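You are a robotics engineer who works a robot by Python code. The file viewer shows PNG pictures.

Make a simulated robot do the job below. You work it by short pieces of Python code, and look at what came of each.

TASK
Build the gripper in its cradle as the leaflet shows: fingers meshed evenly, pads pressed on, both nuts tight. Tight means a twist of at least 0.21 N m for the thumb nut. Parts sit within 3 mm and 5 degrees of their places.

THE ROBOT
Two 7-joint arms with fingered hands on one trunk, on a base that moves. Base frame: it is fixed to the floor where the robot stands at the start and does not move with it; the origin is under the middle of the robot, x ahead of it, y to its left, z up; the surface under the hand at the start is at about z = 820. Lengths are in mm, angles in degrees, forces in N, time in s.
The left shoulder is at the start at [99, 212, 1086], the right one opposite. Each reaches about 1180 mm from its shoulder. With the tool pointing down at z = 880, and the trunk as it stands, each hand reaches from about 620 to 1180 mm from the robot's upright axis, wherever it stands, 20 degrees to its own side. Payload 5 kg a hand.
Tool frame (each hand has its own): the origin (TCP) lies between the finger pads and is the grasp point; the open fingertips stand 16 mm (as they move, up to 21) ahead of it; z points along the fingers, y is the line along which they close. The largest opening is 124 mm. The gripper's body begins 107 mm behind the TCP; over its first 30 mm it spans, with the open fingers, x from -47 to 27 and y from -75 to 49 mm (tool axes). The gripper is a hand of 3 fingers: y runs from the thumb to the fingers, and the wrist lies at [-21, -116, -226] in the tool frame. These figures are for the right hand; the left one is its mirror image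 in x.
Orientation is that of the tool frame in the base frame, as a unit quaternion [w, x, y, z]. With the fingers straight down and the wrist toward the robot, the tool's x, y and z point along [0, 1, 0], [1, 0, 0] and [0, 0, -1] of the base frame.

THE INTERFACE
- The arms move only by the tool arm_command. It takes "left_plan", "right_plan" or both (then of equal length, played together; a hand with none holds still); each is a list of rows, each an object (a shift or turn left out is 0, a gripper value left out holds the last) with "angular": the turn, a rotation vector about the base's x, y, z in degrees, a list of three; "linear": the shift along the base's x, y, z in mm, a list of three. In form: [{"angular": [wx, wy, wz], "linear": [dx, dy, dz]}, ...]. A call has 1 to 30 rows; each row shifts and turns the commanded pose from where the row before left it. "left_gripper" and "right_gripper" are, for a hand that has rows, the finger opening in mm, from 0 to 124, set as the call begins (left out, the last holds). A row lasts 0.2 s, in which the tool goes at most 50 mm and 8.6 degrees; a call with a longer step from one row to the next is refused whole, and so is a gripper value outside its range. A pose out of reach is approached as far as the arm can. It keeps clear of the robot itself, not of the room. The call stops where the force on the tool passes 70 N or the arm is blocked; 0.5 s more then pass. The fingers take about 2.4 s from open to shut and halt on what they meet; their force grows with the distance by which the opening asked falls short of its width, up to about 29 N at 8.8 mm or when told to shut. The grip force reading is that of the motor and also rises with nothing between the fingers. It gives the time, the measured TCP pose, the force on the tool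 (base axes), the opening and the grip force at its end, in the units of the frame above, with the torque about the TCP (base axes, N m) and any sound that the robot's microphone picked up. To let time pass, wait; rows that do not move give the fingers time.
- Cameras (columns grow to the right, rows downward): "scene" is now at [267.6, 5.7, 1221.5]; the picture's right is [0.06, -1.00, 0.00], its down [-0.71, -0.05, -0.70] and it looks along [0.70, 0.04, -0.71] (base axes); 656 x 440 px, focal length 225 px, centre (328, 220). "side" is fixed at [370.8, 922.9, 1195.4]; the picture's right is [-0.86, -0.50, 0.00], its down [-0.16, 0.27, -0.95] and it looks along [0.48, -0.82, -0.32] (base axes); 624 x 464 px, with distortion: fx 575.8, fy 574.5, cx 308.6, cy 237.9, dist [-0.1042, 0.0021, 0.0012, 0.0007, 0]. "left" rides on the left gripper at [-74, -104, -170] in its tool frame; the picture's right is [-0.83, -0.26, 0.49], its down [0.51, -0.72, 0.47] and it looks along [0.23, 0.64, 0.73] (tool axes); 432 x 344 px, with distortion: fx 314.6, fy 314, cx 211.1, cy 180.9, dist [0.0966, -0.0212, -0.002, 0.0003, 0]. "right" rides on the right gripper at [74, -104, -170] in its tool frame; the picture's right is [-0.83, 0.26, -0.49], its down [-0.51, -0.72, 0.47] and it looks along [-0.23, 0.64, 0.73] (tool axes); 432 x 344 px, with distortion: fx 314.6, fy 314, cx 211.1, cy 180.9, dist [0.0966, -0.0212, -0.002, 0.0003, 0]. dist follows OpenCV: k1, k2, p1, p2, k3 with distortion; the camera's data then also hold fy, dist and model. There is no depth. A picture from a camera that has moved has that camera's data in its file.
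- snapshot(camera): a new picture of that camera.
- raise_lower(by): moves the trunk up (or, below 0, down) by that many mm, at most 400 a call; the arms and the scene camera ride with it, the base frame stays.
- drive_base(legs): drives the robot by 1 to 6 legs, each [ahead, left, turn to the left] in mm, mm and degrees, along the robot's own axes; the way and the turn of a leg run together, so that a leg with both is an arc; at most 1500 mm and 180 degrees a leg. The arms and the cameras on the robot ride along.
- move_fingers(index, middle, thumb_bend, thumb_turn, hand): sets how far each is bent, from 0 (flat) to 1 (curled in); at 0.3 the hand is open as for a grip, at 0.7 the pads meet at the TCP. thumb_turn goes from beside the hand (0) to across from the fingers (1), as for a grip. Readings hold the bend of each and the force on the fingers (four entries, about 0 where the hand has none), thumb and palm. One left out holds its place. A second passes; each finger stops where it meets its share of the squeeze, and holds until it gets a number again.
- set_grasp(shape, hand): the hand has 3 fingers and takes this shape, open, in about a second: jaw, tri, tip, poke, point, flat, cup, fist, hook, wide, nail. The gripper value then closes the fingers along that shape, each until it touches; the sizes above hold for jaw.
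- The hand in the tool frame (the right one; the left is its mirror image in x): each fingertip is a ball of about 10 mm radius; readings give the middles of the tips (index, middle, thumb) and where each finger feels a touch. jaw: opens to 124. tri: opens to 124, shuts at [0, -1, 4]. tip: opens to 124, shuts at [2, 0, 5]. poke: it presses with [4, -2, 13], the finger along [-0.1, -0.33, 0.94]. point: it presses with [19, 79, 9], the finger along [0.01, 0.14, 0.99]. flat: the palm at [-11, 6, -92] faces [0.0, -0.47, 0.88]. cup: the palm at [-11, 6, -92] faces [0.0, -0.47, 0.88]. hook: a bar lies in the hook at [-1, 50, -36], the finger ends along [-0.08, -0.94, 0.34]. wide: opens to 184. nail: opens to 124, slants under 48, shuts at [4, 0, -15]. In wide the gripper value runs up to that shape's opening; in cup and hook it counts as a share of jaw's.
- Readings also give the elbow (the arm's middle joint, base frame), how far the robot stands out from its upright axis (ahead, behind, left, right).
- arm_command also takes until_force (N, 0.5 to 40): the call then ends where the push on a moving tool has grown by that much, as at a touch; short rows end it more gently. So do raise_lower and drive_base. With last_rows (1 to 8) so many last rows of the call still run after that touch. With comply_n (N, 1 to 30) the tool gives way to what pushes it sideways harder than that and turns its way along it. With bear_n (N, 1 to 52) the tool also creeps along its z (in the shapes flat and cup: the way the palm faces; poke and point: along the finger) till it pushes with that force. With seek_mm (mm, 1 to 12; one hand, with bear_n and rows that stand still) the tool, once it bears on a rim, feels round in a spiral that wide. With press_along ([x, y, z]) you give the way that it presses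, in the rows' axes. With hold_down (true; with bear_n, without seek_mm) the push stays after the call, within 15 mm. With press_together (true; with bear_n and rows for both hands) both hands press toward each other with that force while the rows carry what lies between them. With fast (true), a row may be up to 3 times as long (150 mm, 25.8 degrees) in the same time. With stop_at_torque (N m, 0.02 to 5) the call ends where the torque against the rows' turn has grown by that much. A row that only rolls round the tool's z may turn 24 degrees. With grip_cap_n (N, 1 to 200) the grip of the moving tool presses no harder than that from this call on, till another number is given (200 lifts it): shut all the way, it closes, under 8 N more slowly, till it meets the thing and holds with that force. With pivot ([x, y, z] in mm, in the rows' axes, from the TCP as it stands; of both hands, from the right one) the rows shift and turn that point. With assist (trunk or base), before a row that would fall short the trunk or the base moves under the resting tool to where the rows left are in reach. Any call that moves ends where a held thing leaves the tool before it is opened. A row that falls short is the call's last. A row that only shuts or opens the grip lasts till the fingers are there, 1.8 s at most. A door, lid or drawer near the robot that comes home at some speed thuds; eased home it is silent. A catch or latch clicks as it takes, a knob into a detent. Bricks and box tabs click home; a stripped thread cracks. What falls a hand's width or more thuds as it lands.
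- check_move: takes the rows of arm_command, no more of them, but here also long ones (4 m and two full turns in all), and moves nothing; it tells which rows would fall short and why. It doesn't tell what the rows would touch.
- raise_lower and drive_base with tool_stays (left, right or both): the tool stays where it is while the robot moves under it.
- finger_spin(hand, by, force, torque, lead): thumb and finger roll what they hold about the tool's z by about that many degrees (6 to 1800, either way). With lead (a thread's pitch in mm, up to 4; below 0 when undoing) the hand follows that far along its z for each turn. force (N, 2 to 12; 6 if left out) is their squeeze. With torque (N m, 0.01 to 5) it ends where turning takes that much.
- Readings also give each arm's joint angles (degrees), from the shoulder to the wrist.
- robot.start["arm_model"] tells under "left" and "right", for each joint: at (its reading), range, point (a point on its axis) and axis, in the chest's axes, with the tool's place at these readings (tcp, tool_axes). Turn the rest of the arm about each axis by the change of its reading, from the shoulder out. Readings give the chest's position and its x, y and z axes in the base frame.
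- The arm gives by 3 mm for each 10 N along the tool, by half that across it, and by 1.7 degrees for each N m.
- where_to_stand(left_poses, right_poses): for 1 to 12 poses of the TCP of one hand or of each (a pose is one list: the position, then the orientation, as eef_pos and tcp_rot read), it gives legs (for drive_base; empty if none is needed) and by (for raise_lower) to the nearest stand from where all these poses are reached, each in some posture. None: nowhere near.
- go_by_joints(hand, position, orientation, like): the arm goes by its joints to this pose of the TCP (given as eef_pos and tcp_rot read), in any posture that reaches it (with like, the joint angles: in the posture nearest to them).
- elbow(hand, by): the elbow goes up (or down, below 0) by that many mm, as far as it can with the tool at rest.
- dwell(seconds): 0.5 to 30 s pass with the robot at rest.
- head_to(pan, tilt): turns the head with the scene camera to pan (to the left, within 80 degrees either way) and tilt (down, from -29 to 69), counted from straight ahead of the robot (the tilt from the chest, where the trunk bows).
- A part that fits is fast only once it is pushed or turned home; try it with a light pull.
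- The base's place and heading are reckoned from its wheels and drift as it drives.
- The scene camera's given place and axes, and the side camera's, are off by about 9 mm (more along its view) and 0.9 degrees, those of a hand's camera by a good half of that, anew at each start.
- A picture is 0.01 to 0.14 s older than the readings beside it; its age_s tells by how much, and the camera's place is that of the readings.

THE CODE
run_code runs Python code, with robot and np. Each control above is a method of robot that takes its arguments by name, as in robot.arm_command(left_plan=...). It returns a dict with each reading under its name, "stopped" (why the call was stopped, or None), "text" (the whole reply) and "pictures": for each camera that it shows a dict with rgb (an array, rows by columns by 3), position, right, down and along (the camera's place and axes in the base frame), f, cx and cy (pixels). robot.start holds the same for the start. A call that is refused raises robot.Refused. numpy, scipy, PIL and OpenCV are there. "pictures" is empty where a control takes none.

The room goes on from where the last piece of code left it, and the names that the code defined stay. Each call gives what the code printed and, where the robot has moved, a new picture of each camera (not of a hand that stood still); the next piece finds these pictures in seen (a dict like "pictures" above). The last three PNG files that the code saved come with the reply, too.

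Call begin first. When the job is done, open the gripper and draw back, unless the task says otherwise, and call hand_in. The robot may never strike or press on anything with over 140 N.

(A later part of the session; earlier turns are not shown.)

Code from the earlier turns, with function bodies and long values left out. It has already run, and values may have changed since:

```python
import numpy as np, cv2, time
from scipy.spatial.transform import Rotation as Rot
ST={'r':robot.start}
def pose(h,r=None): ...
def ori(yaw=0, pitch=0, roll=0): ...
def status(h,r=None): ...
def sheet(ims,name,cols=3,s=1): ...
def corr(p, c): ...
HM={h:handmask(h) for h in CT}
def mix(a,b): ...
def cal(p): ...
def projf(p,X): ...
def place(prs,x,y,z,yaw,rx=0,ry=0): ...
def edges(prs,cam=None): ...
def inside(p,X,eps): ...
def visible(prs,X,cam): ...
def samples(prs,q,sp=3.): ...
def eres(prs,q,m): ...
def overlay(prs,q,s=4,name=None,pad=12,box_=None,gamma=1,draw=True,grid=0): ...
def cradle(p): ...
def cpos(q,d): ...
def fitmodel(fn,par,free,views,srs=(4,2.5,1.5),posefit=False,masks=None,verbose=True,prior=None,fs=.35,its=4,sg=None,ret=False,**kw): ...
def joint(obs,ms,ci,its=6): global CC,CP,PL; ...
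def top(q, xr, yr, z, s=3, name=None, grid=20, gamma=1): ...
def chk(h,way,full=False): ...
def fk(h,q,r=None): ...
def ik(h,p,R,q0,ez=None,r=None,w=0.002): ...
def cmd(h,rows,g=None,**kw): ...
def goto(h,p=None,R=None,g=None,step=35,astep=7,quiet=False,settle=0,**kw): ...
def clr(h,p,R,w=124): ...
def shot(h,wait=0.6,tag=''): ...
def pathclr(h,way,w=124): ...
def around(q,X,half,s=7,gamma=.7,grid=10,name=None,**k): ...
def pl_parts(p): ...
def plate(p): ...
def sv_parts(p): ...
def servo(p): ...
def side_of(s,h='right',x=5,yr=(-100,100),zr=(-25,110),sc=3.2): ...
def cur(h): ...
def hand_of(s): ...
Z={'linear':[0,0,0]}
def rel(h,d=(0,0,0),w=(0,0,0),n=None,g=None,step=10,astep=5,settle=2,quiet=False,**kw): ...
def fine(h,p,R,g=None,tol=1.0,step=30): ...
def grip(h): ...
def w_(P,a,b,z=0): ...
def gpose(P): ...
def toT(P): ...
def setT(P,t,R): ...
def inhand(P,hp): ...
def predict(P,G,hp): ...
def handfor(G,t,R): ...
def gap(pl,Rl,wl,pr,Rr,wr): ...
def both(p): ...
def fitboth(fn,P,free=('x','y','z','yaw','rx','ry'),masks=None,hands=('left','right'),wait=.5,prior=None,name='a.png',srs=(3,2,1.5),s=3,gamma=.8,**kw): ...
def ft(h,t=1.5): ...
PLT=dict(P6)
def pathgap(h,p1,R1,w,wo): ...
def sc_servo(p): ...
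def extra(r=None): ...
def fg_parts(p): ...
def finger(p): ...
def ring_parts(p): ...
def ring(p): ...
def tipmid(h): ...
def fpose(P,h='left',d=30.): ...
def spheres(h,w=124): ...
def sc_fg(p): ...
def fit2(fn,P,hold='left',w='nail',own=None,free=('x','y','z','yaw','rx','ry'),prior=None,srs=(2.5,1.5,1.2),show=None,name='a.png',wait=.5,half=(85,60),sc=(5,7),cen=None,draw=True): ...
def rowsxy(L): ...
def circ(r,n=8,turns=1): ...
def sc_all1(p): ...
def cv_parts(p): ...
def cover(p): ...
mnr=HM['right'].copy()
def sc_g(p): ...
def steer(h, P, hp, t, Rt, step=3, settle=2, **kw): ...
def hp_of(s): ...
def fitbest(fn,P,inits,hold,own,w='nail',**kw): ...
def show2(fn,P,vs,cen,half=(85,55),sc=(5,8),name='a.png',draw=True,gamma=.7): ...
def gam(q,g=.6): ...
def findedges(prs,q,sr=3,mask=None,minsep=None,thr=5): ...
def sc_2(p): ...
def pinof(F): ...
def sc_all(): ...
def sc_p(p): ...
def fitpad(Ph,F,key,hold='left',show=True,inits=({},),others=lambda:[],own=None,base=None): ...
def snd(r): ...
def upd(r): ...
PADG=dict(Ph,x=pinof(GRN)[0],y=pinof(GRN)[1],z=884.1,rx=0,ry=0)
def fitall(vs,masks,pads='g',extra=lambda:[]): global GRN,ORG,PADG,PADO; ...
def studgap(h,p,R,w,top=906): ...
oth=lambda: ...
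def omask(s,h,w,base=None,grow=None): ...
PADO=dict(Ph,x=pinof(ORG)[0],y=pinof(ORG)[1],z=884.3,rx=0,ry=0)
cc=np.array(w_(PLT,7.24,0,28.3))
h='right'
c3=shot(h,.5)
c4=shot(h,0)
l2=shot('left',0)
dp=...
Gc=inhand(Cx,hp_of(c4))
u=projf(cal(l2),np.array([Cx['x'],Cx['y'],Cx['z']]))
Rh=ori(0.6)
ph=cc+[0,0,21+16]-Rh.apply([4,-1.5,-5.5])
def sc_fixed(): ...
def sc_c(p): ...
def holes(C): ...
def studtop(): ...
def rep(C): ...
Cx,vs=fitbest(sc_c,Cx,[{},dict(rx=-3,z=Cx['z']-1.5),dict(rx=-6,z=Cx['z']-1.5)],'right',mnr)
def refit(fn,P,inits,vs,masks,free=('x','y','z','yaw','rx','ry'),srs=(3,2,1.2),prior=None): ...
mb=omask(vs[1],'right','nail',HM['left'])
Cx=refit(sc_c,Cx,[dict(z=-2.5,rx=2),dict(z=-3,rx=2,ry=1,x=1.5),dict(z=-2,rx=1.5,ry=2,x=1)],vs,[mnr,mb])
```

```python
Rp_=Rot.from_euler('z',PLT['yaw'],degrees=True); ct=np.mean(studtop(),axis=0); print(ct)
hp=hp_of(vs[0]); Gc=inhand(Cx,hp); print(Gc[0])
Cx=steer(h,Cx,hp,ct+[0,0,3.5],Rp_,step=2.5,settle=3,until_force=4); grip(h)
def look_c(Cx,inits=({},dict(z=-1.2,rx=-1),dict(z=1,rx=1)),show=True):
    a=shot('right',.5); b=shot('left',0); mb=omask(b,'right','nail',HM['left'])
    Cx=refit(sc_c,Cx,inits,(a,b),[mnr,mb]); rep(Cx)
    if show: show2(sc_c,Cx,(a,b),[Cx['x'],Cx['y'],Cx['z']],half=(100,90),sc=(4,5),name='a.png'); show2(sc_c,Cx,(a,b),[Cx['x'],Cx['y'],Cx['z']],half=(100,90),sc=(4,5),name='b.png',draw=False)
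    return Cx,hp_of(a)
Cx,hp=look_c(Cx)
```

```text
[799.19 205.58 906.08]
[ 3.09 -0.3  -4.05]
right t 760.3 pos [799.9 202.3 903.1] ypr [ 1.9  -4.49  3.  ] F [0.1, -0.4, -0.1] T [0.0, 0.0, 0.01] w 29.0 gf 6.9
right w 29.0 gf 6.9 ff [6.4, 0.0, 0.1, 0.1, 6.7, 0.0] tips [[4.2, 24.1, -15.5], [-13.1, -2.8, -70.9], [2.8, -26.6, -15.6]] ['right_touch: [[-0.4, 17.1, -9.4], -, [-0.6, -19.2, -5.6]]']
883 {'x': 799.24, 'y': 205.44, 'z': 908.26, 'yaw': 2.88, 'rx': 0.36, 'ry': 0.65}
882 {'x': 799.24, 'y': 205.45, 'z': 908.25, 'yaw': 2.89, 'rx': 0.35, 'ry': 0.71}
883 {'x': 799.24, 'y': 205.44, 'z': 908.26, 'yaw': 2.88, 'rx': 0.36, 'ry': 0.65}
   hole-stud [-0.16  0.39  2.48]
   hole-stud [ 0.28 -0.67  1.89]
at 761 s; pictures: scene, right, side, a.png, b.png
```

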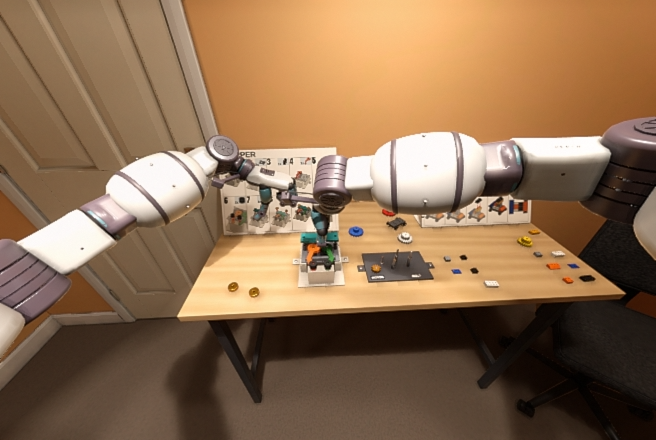

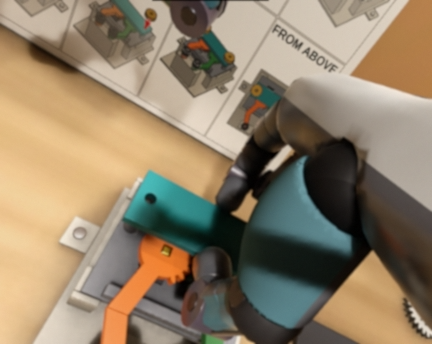

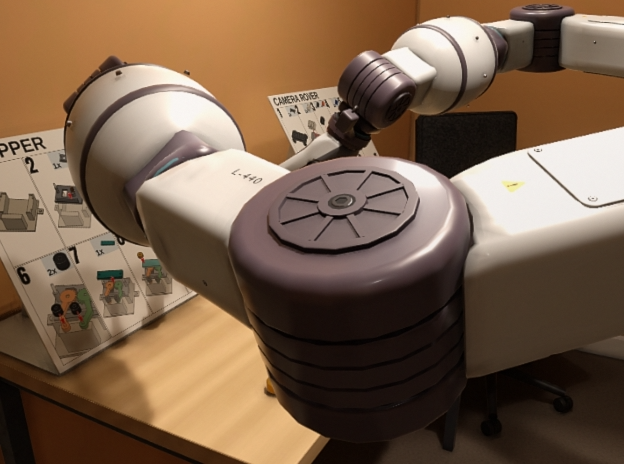

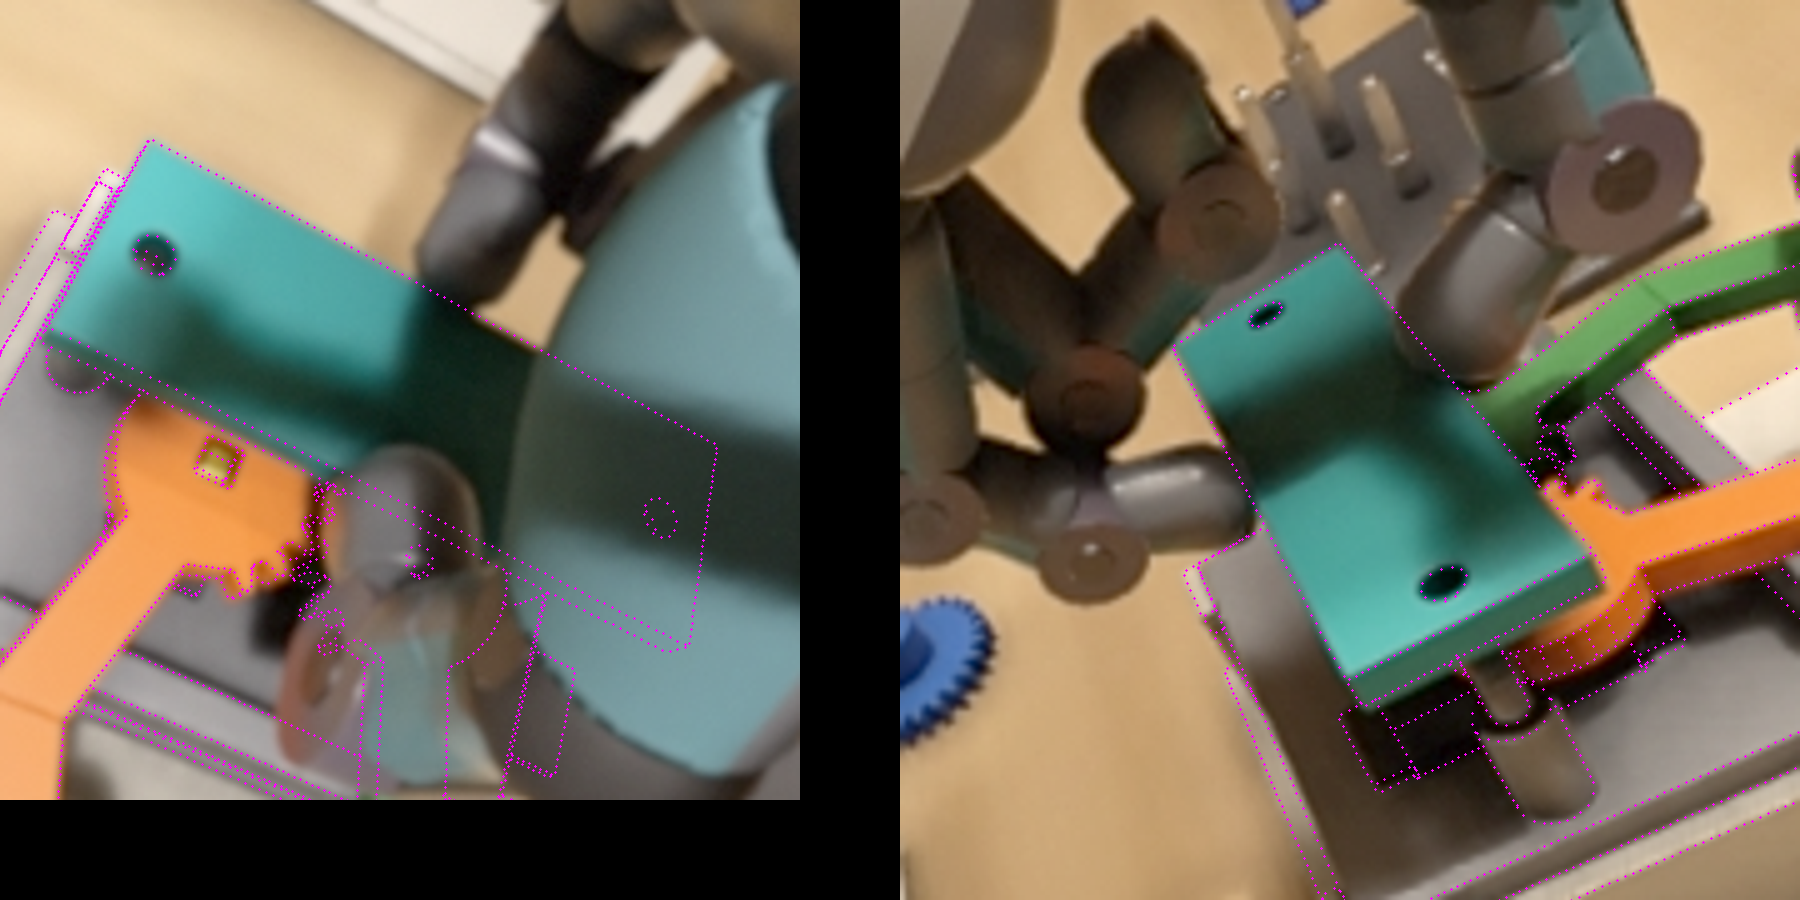

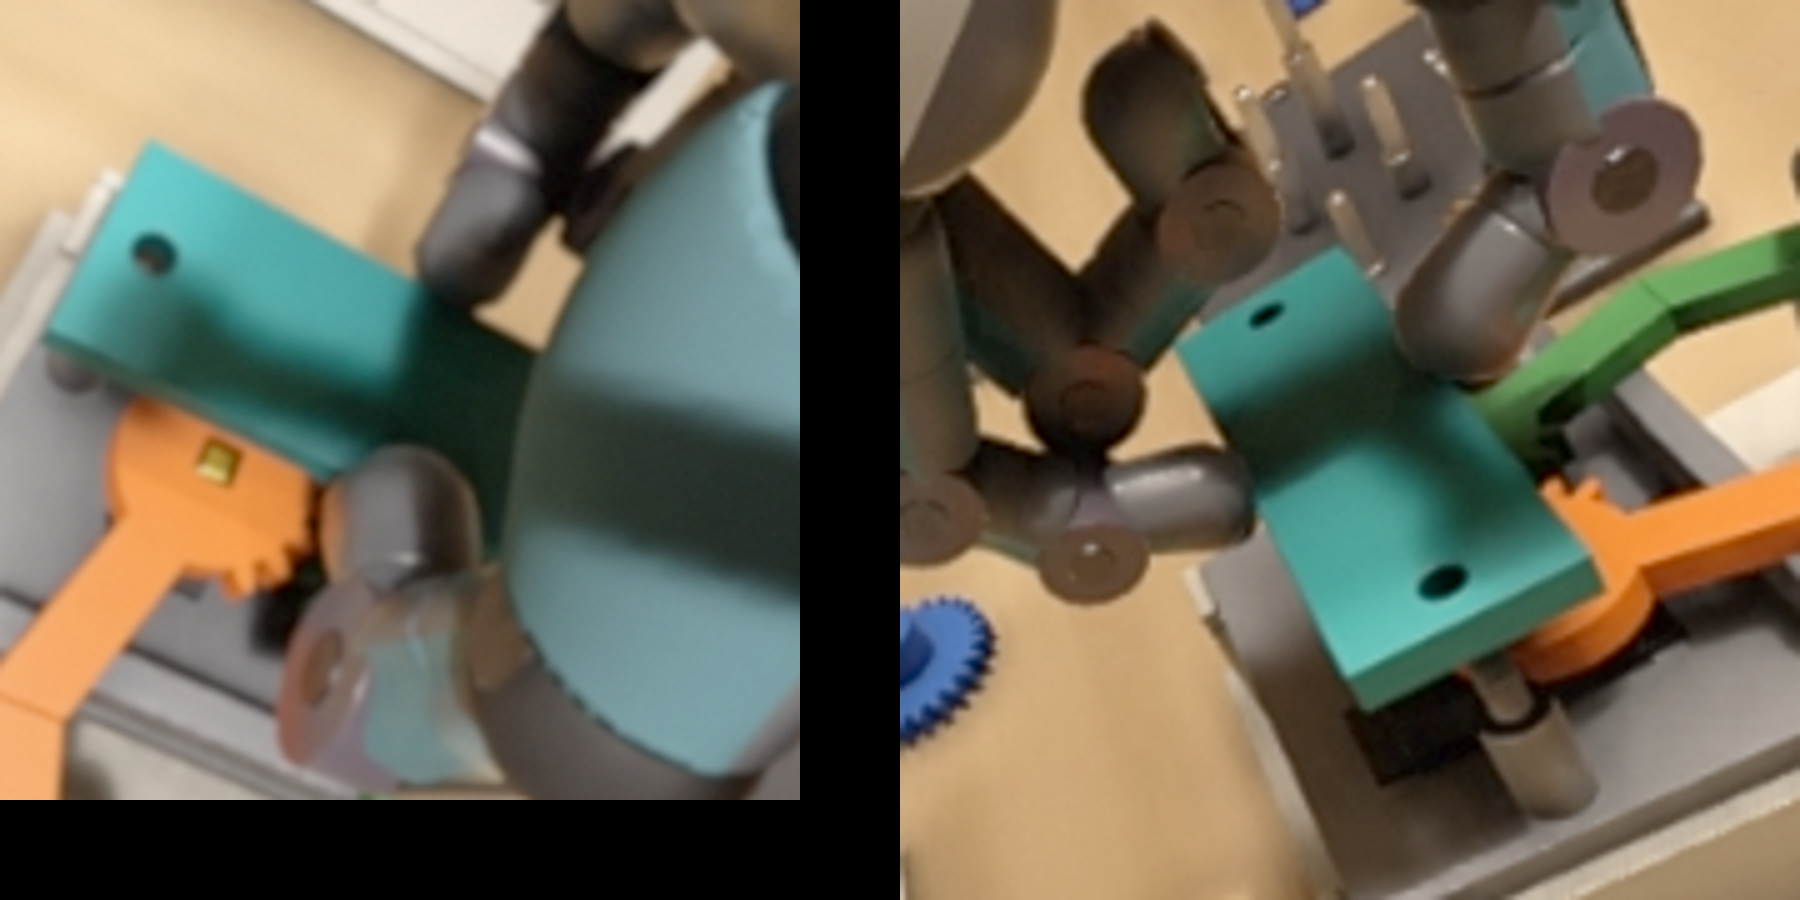

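```python
Gc=inhand(Cx,hp)
rel(h,(0,.15,-6),(0,0,-.2),step=1,settle=3,until_force=3); grip(h); print(ST['r'].get('right_mean force'))
Cx=predict(Cx,Gc,pose(h)); Cx,hp=look_c(Cx,inits=({},dict(z=1.5,rx=2),dict(z=1.5,rx=-2),dict(z=3)))
```

```text
right t 763.0 pos [800.4 203.7 897.5] ypr [ 1.98 -4.41  2.91] F [0.3, -0.4, -0.1] T [0.03, 0.01, -0.03] w 29.0 gf 7.3
right w 29.0 gf 7.3 ff [6.3, 0.0, 0.0, 0.1, 7.0, 0.0] tips [[4.2, 24.1, -15.5], [-13.1, -2.8, -70.9], [2.8, -26.6, -15.6]] ['right_touch: [[0.0, 16.9, -9.3], -, [-2.6, -18.6, -5.3]]']
[-0.56, -0.27, -0.34]
860 {'x': 799.38, 'y': 205.27, 'z': 901.92, 'yaw': 2.89, 'rx': -0.58, 'ry': 0.45}
850 {'x': 799.55, 'y': 204.15, 'z': 901.36, 'yaw': 2.73, 'rx': -0.7, 'ry': 0.58}
856 {'x': 799.3, 'y': 206.22, 'z': 902.01, 'yaw': 2.73, 'rx': -1.13, 'ry': 0.67}
848 {'x': 799.37, 'y': 205.37, 'z': 901.95, 'yaw': 2.92, 'rx': -0.62, 'ry': 0.68}
   hole-stud [-0.04  0.22 -4.64]
   hole-stud [ 0.43 -0.83 -3.67]
at 764 s; pictures: scene, right, side, a.png, b.png
```

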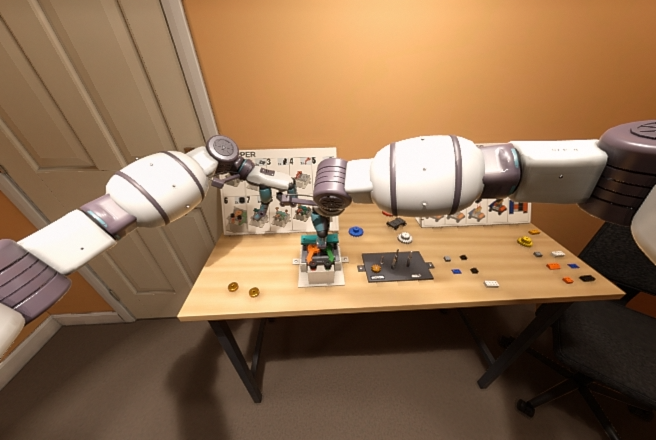

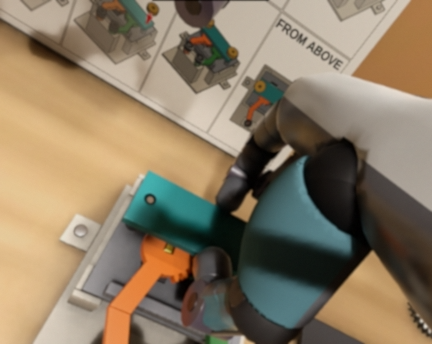

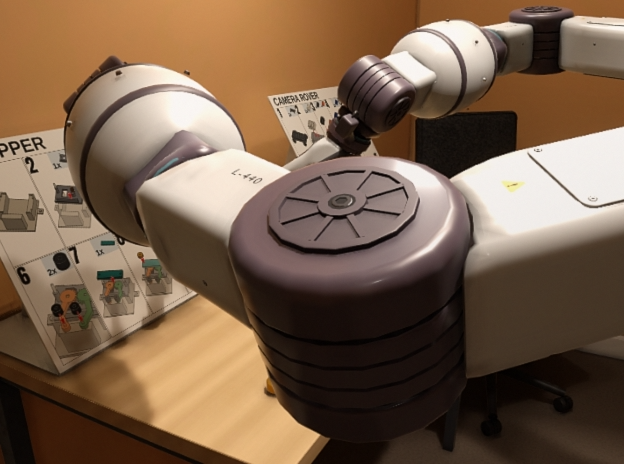

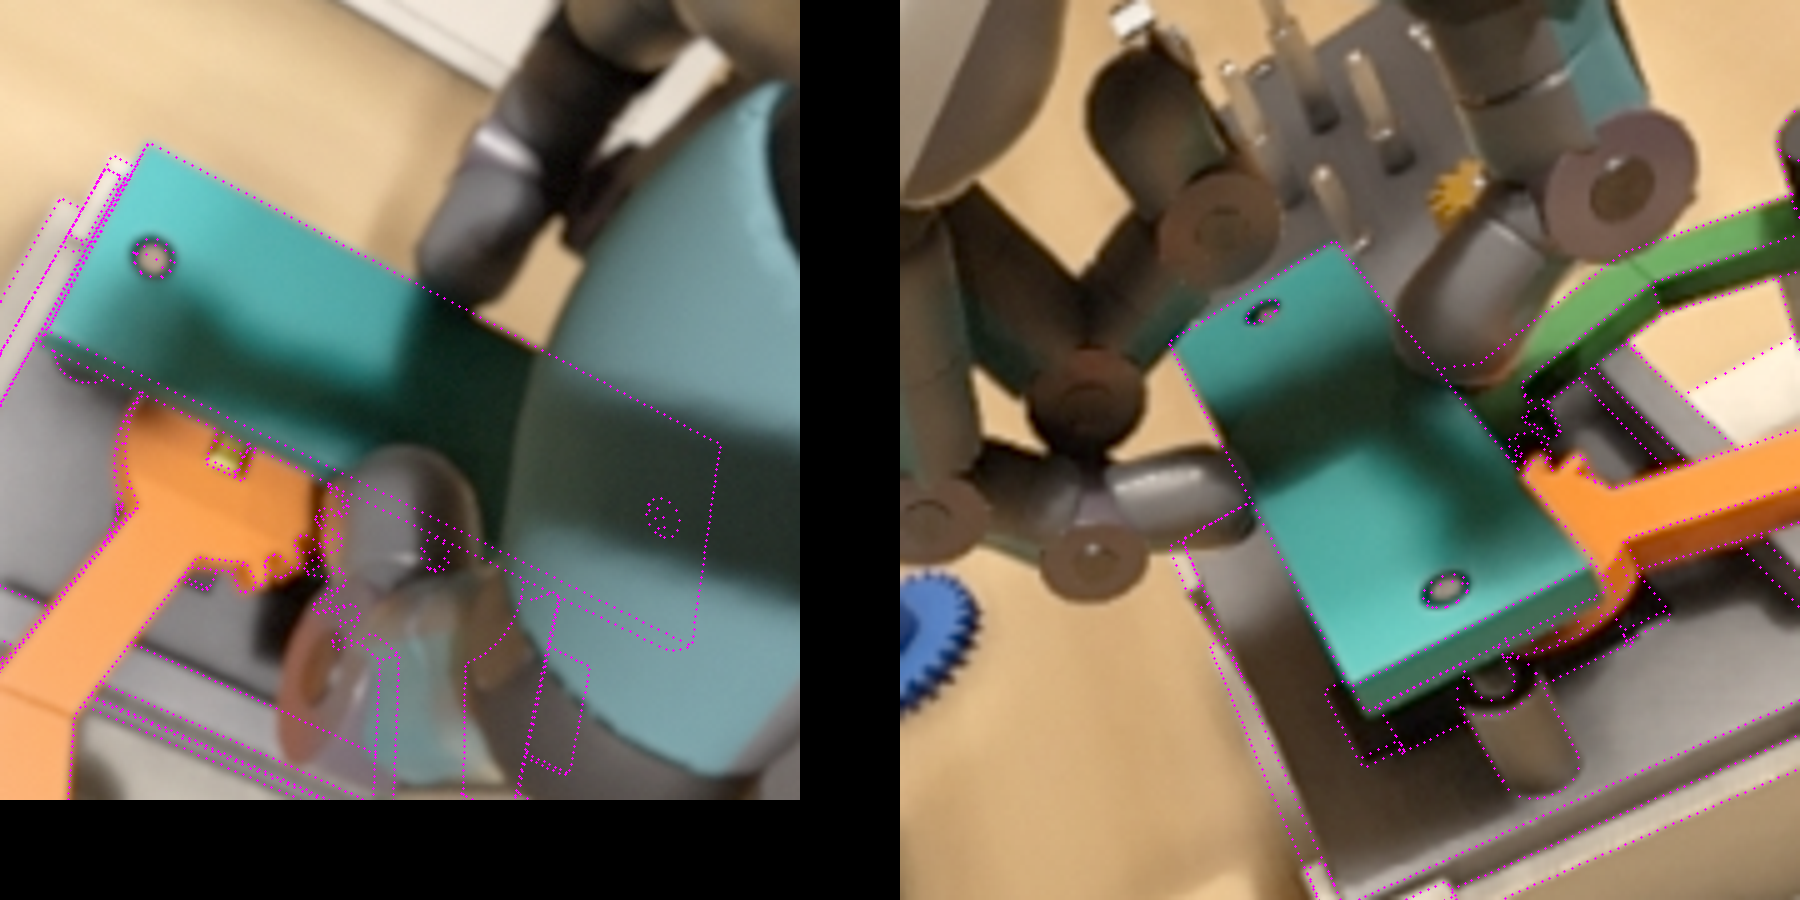

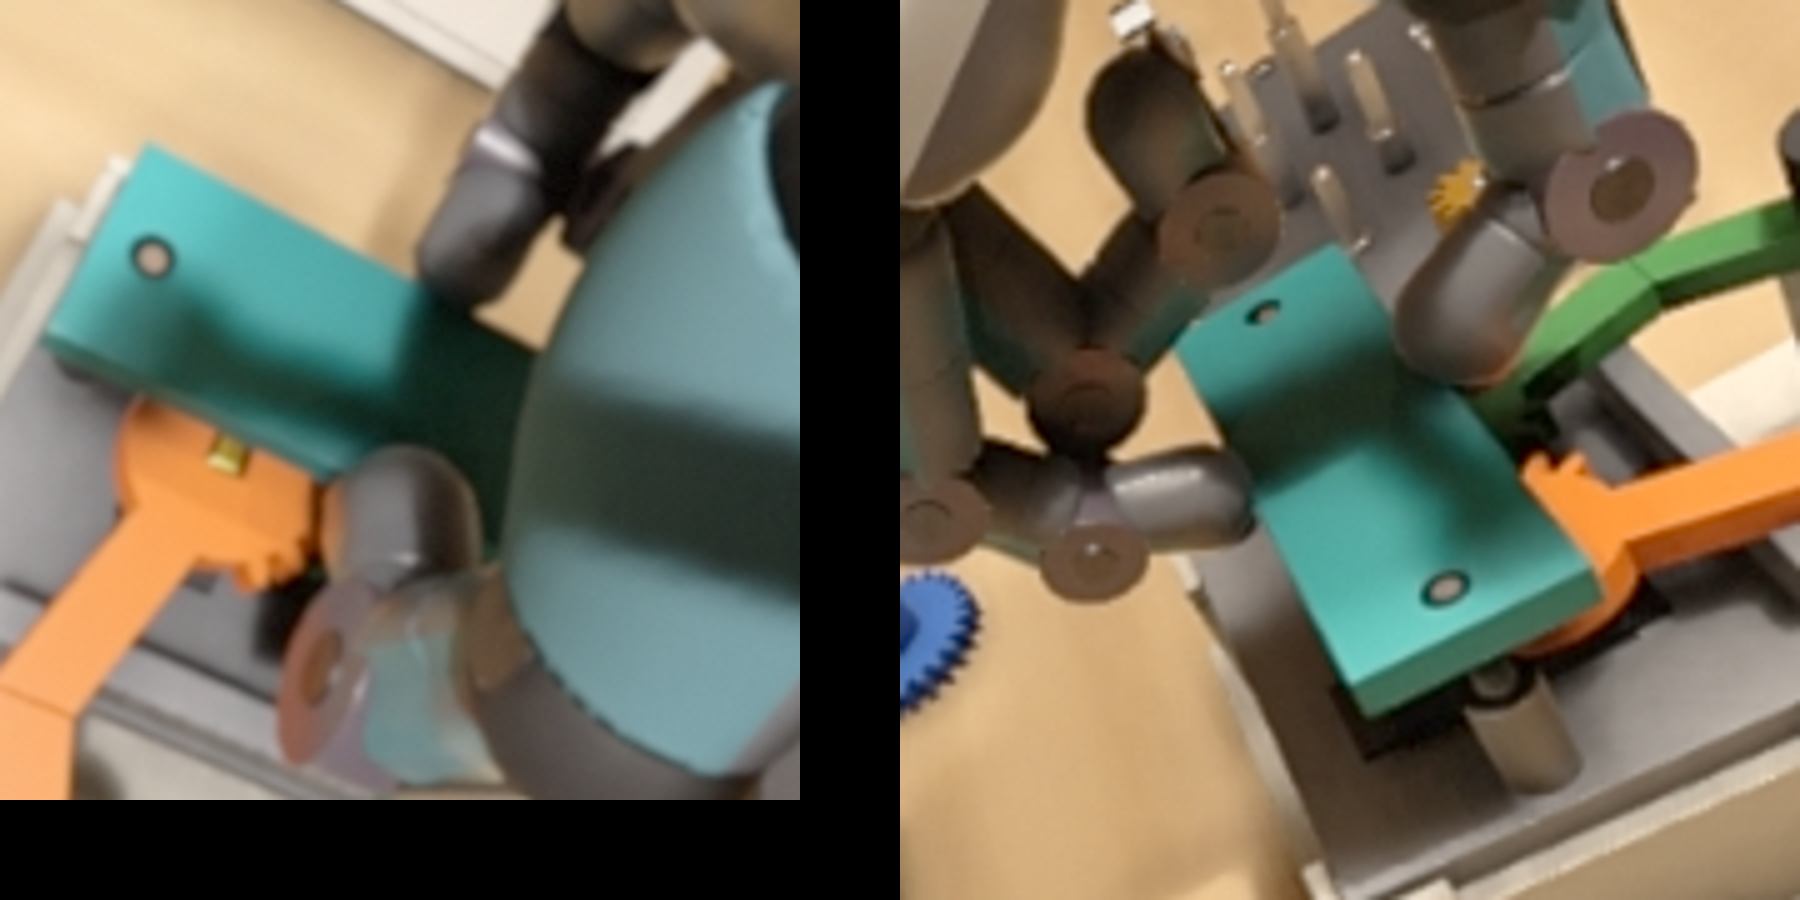

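```python
Gc=inhand(Cx,hp)
rel(h,(0,0,-13),step=1.5,settle=2,until_force=3); grip(h); print(ST['r'].get('right_mean force'))
r=cmd(h,[Z]*8,bear_n=3); status(h); grip(h)
Cx=predict(Cx,Gc,pose(h)); print(Cx['z']); Cx,hp=look_c(dict(Cx,z=max(885.,Cx['z'])),inits=({},dict(z=1.5)))
```

```text
right t 766.1 pos [799.9 202.3 884.6] ypr [ 1.98 -4.41  2.91] F [-0.7, 0.4, 0.0] T [-0.03, -0.01, -0.02] w 28.9 gf 7.2
right w 28.9 gf 7.2 ff [6.6, 0.0, 0.0, 0.0, 7.3, 0.0] tips [[3.4, 24.3, -14.1], [-13.1, -2.8, -70.9], [3.6, -26.3, -16.7]] ['right_touch: [[2.1, 17.7, -8.6], -, [-2.3, -17.9, -6.1]]']
[-0.57, 0.18, -0.17]
right t 767.9 pos [800.6 203.3 882.3] ypr [ 1.82 -4.33  2.99] F [-0.5, -0.1, 2.1] T [0.01, 0.0, -0.01] w 29.1 gf 7.6
right w 29.1 gf 7.6 ff [7.7, 0.0, 0.0, 0.1, 8.3, 0.0] tips [[4.9, 24.6, -14.6], [-13.1, -2.8, -70.9], [3.6, -26.3, -16.7]] ['right_touch: [[1.5, 18.1, -9.5], -, [-2.0, -17.9, -6.6]]']
886.9408878610321
690 {'x': 799.87, 'y': 205.93, 'z': 887.23, 'yaw': 2.49, 'rx': -0.53, 'ry': 2.7}
674 {'x': 799.87, 'y': 205.98, 'z': 887.43, 'yaw': 2.52, 'rx': -0.31, 'ry': 3.12}
   hole-stud [  0.76   0.9  -19.29]
   hole-stud [  0.61  -0.19 -18.41]
at 768 s; pictures: scene, right, side, a.png, b.png
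```

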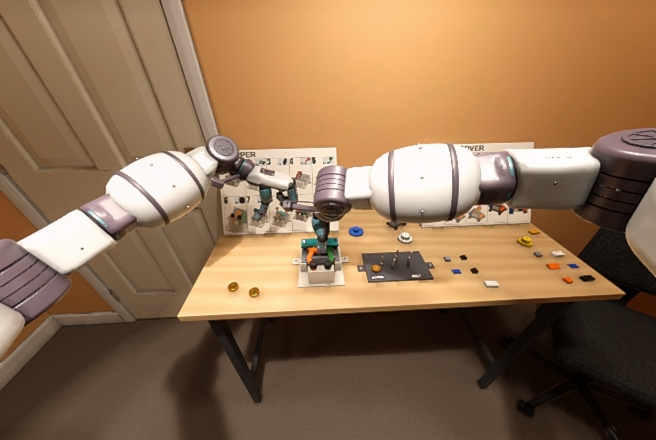

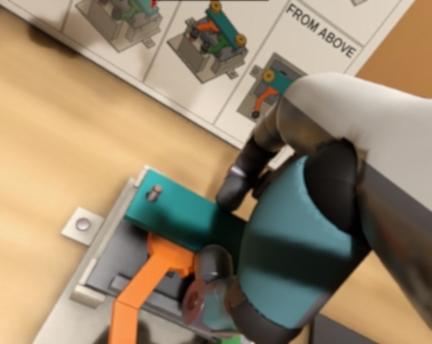

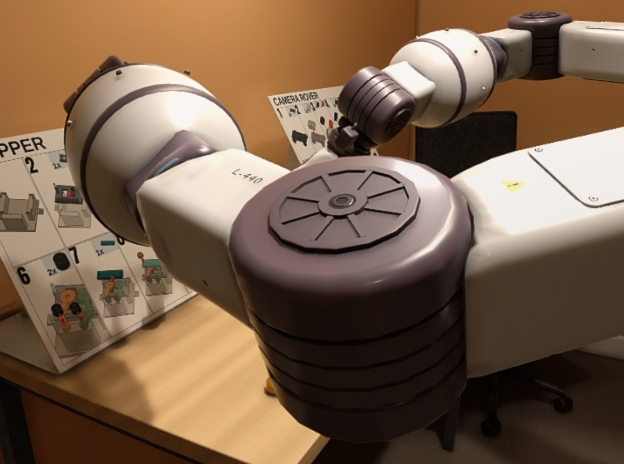

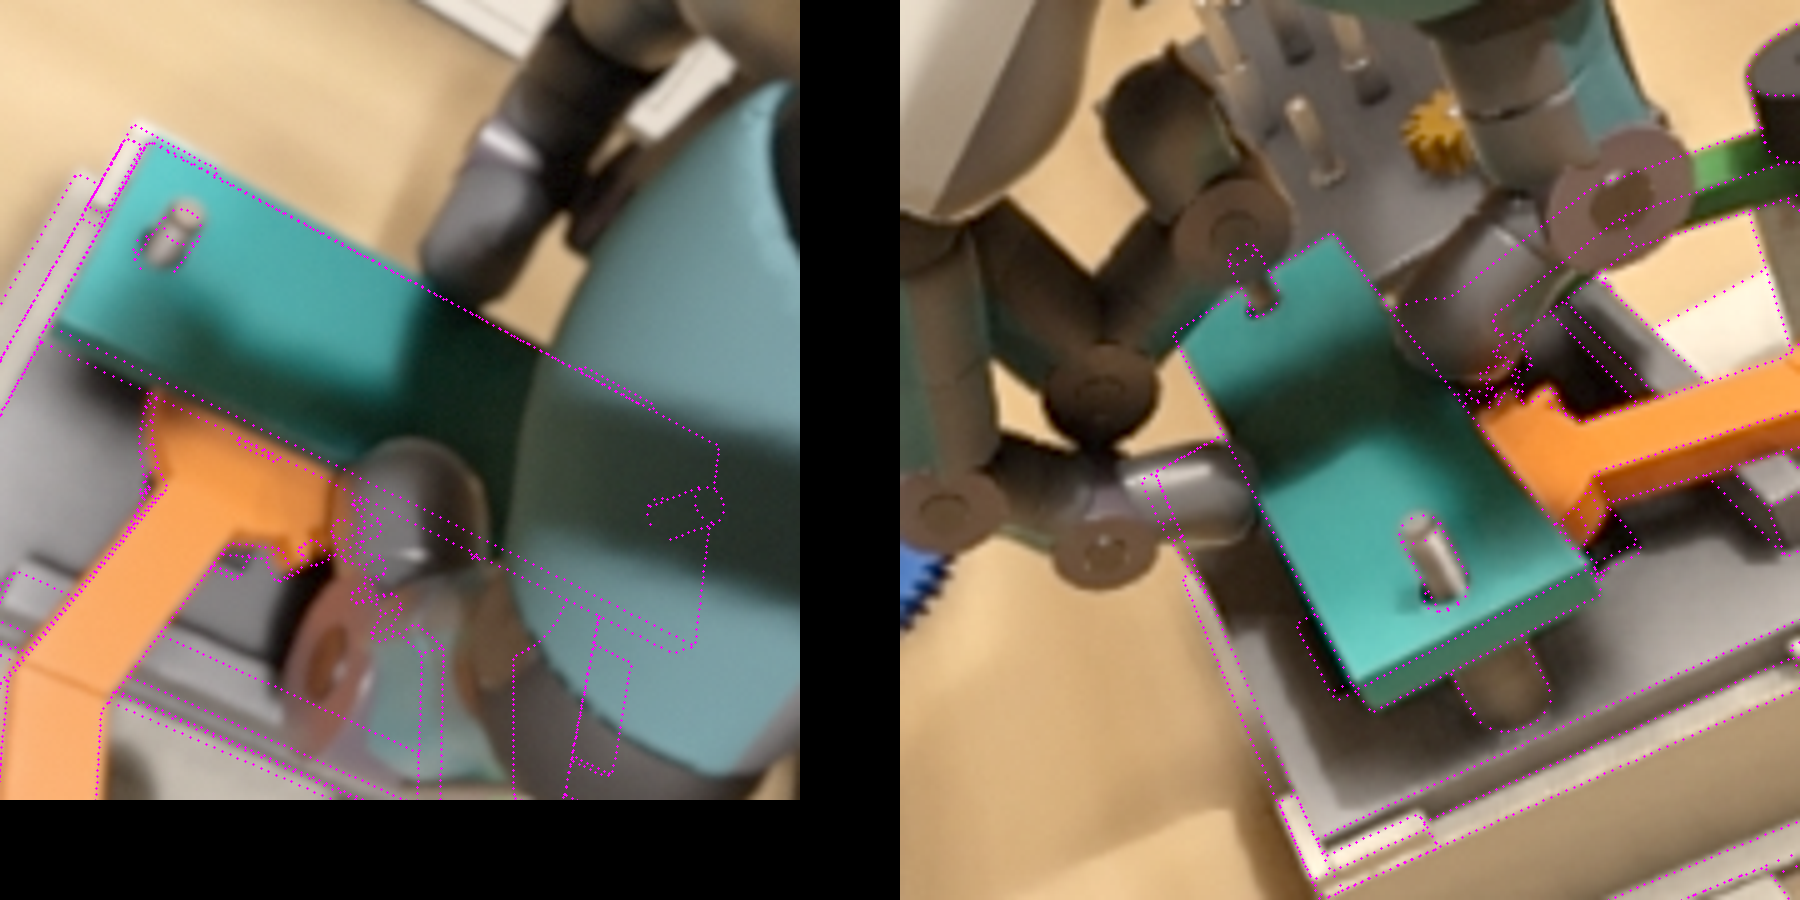

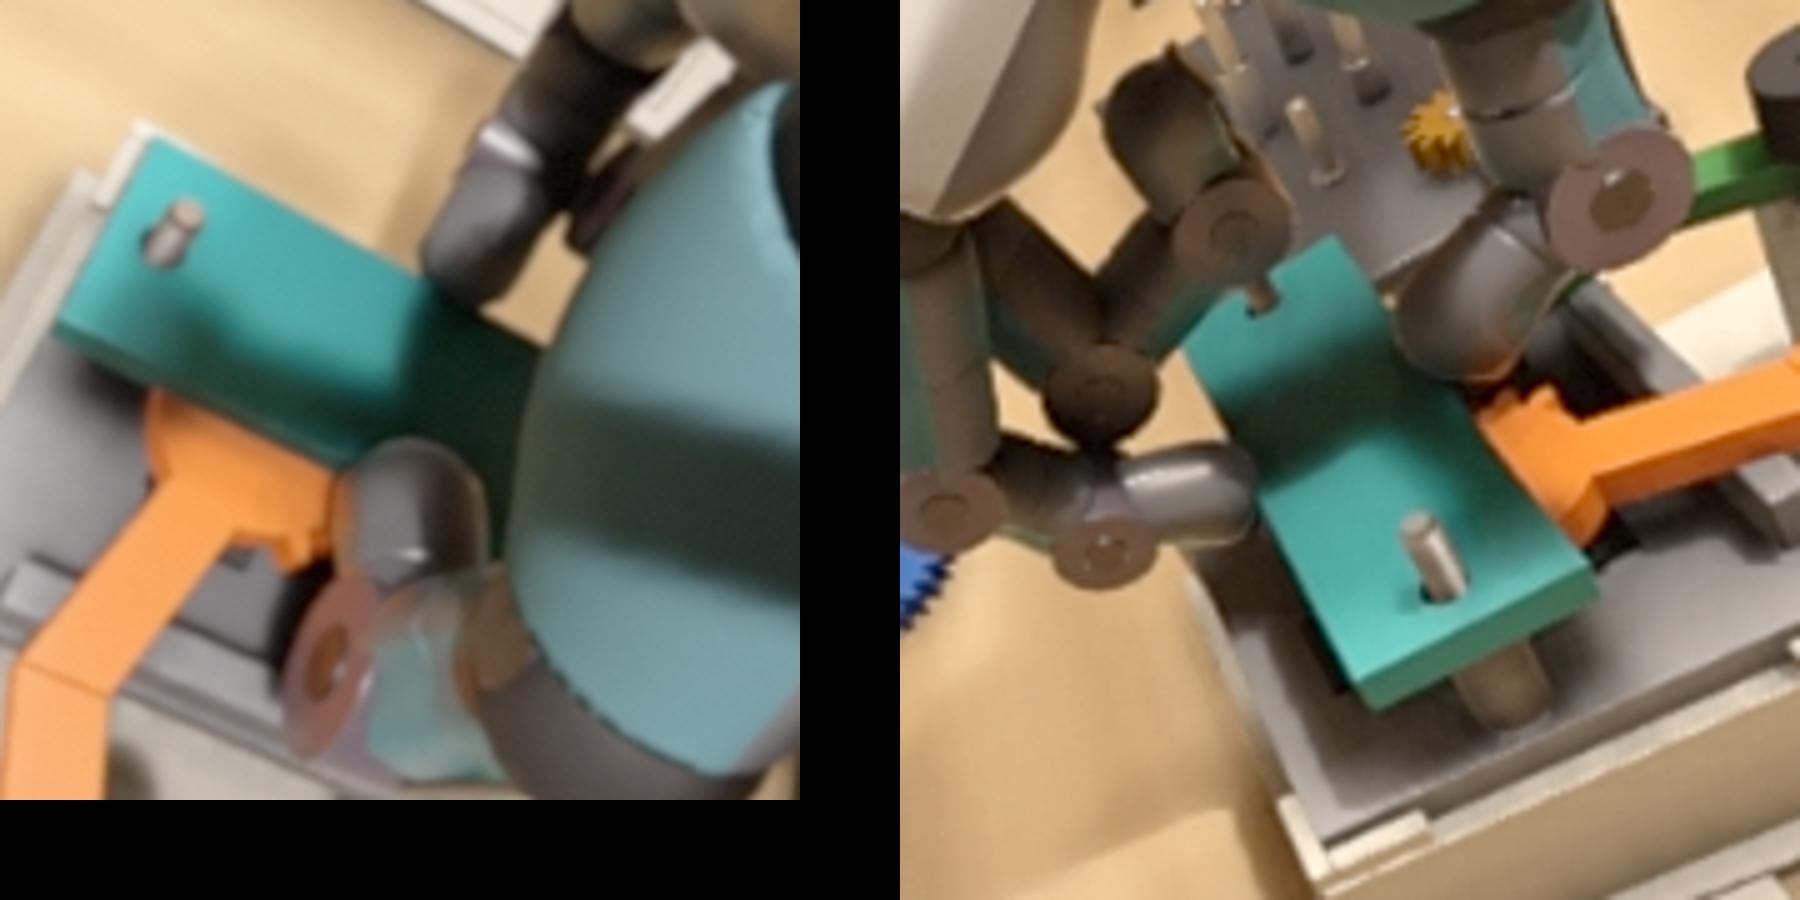

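```python
rel(h,(0,0,.8),step=1,settle=1)
cmd(h,[Z]*5,g=45); status(h); grip(h)
rel(h,(0,0,16),step=4); rel(h,(0,0,25),step=12,settle=0)
goto(h,np.array([780,150,945.]),ori(5),step=20,settle=1)
a=shot('right',.6); b=shot('left',0); mb=omask(b,'right','nail',HM['left'],grow=5)
Cx=refit(sc_c,Cx,[{},dict(z=-2,ry=-2.5)],(a,b),[mnr,mb]); rep(Cx)
show2(sc_c,Cx,(a,b),[Cx['x'],Cx['y'],Cx['z']],half=(100,90),sc=(4,5),name='a.png'); show2(sc_c,Cx,(a,b),[Cx['x'],Cx['y'],Cx['z']],half=(100,90),sc=(4,5),name='b.png',draw=False)
```

```text
right t 769.1 pos [800.5 203.3 882.3] ypr [ 1.82 -4.41  3.07] F [0.4, -0.6, 1.6] T [0.02, -0.02, 0.03] w 29.1 gf 7.0
right t 771.1 pos [799.2 201.4 880.8] ypr [ 1.82 -4.41  3.07] F [1.0, -0.3, 0.3] T [0.02, -0.01, -0.04] w 44.5 gf 0.1
right w 44.5 gf 0.1 ff [0.0, 0.0, 0.1, 0.0, 0.0, 0.0] tips [[3.2, 32.1, -14.1], [-13.1, -3.3, -57.2], [3.9, -33.9, -15.9]] []
right t 772.4 pos [801.8 201.8 896.6] ypr [ 1.82 -4.41  3.07] F [-0.7, -0.4, -0.1] T [-0.03, 0.02, -0.02] w 44.5 gf 0.0
right t 773.5 pos [799.2 202.6 922.5] ypr [ 1.82 -4.41  3.07] F [-1.1, 0.0, 0.4] T [0.0, -0.01, 0.0] w 44.5 gf 0.1
right t 775.1 pos [780.9 149.1 945.1] ypr [ 4.78  0.08 -0.08] F [-0.3, -0.5, 0.5] T [0.01, 0.03, 0.01] w 44.5 gf 0.2
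977 {'x': 799.14, 'y': 205.2, 'z': 886.48, 'yaw': 2.6, 'rx': -0.45, 'ry': 1.12}
982 {'x': 799.12, 'y': 205.22, 'z': 886.44, 'yaw': 2.59, 'rx': -0.56, 'ry': 1.28}
   hole-stud [ -0.05   0.18 -20.1 ]
   hole-stud [ -0.07  -0.89 -19.17]
at 776 s; pictures: scene, right, side, a.png, b.png
```

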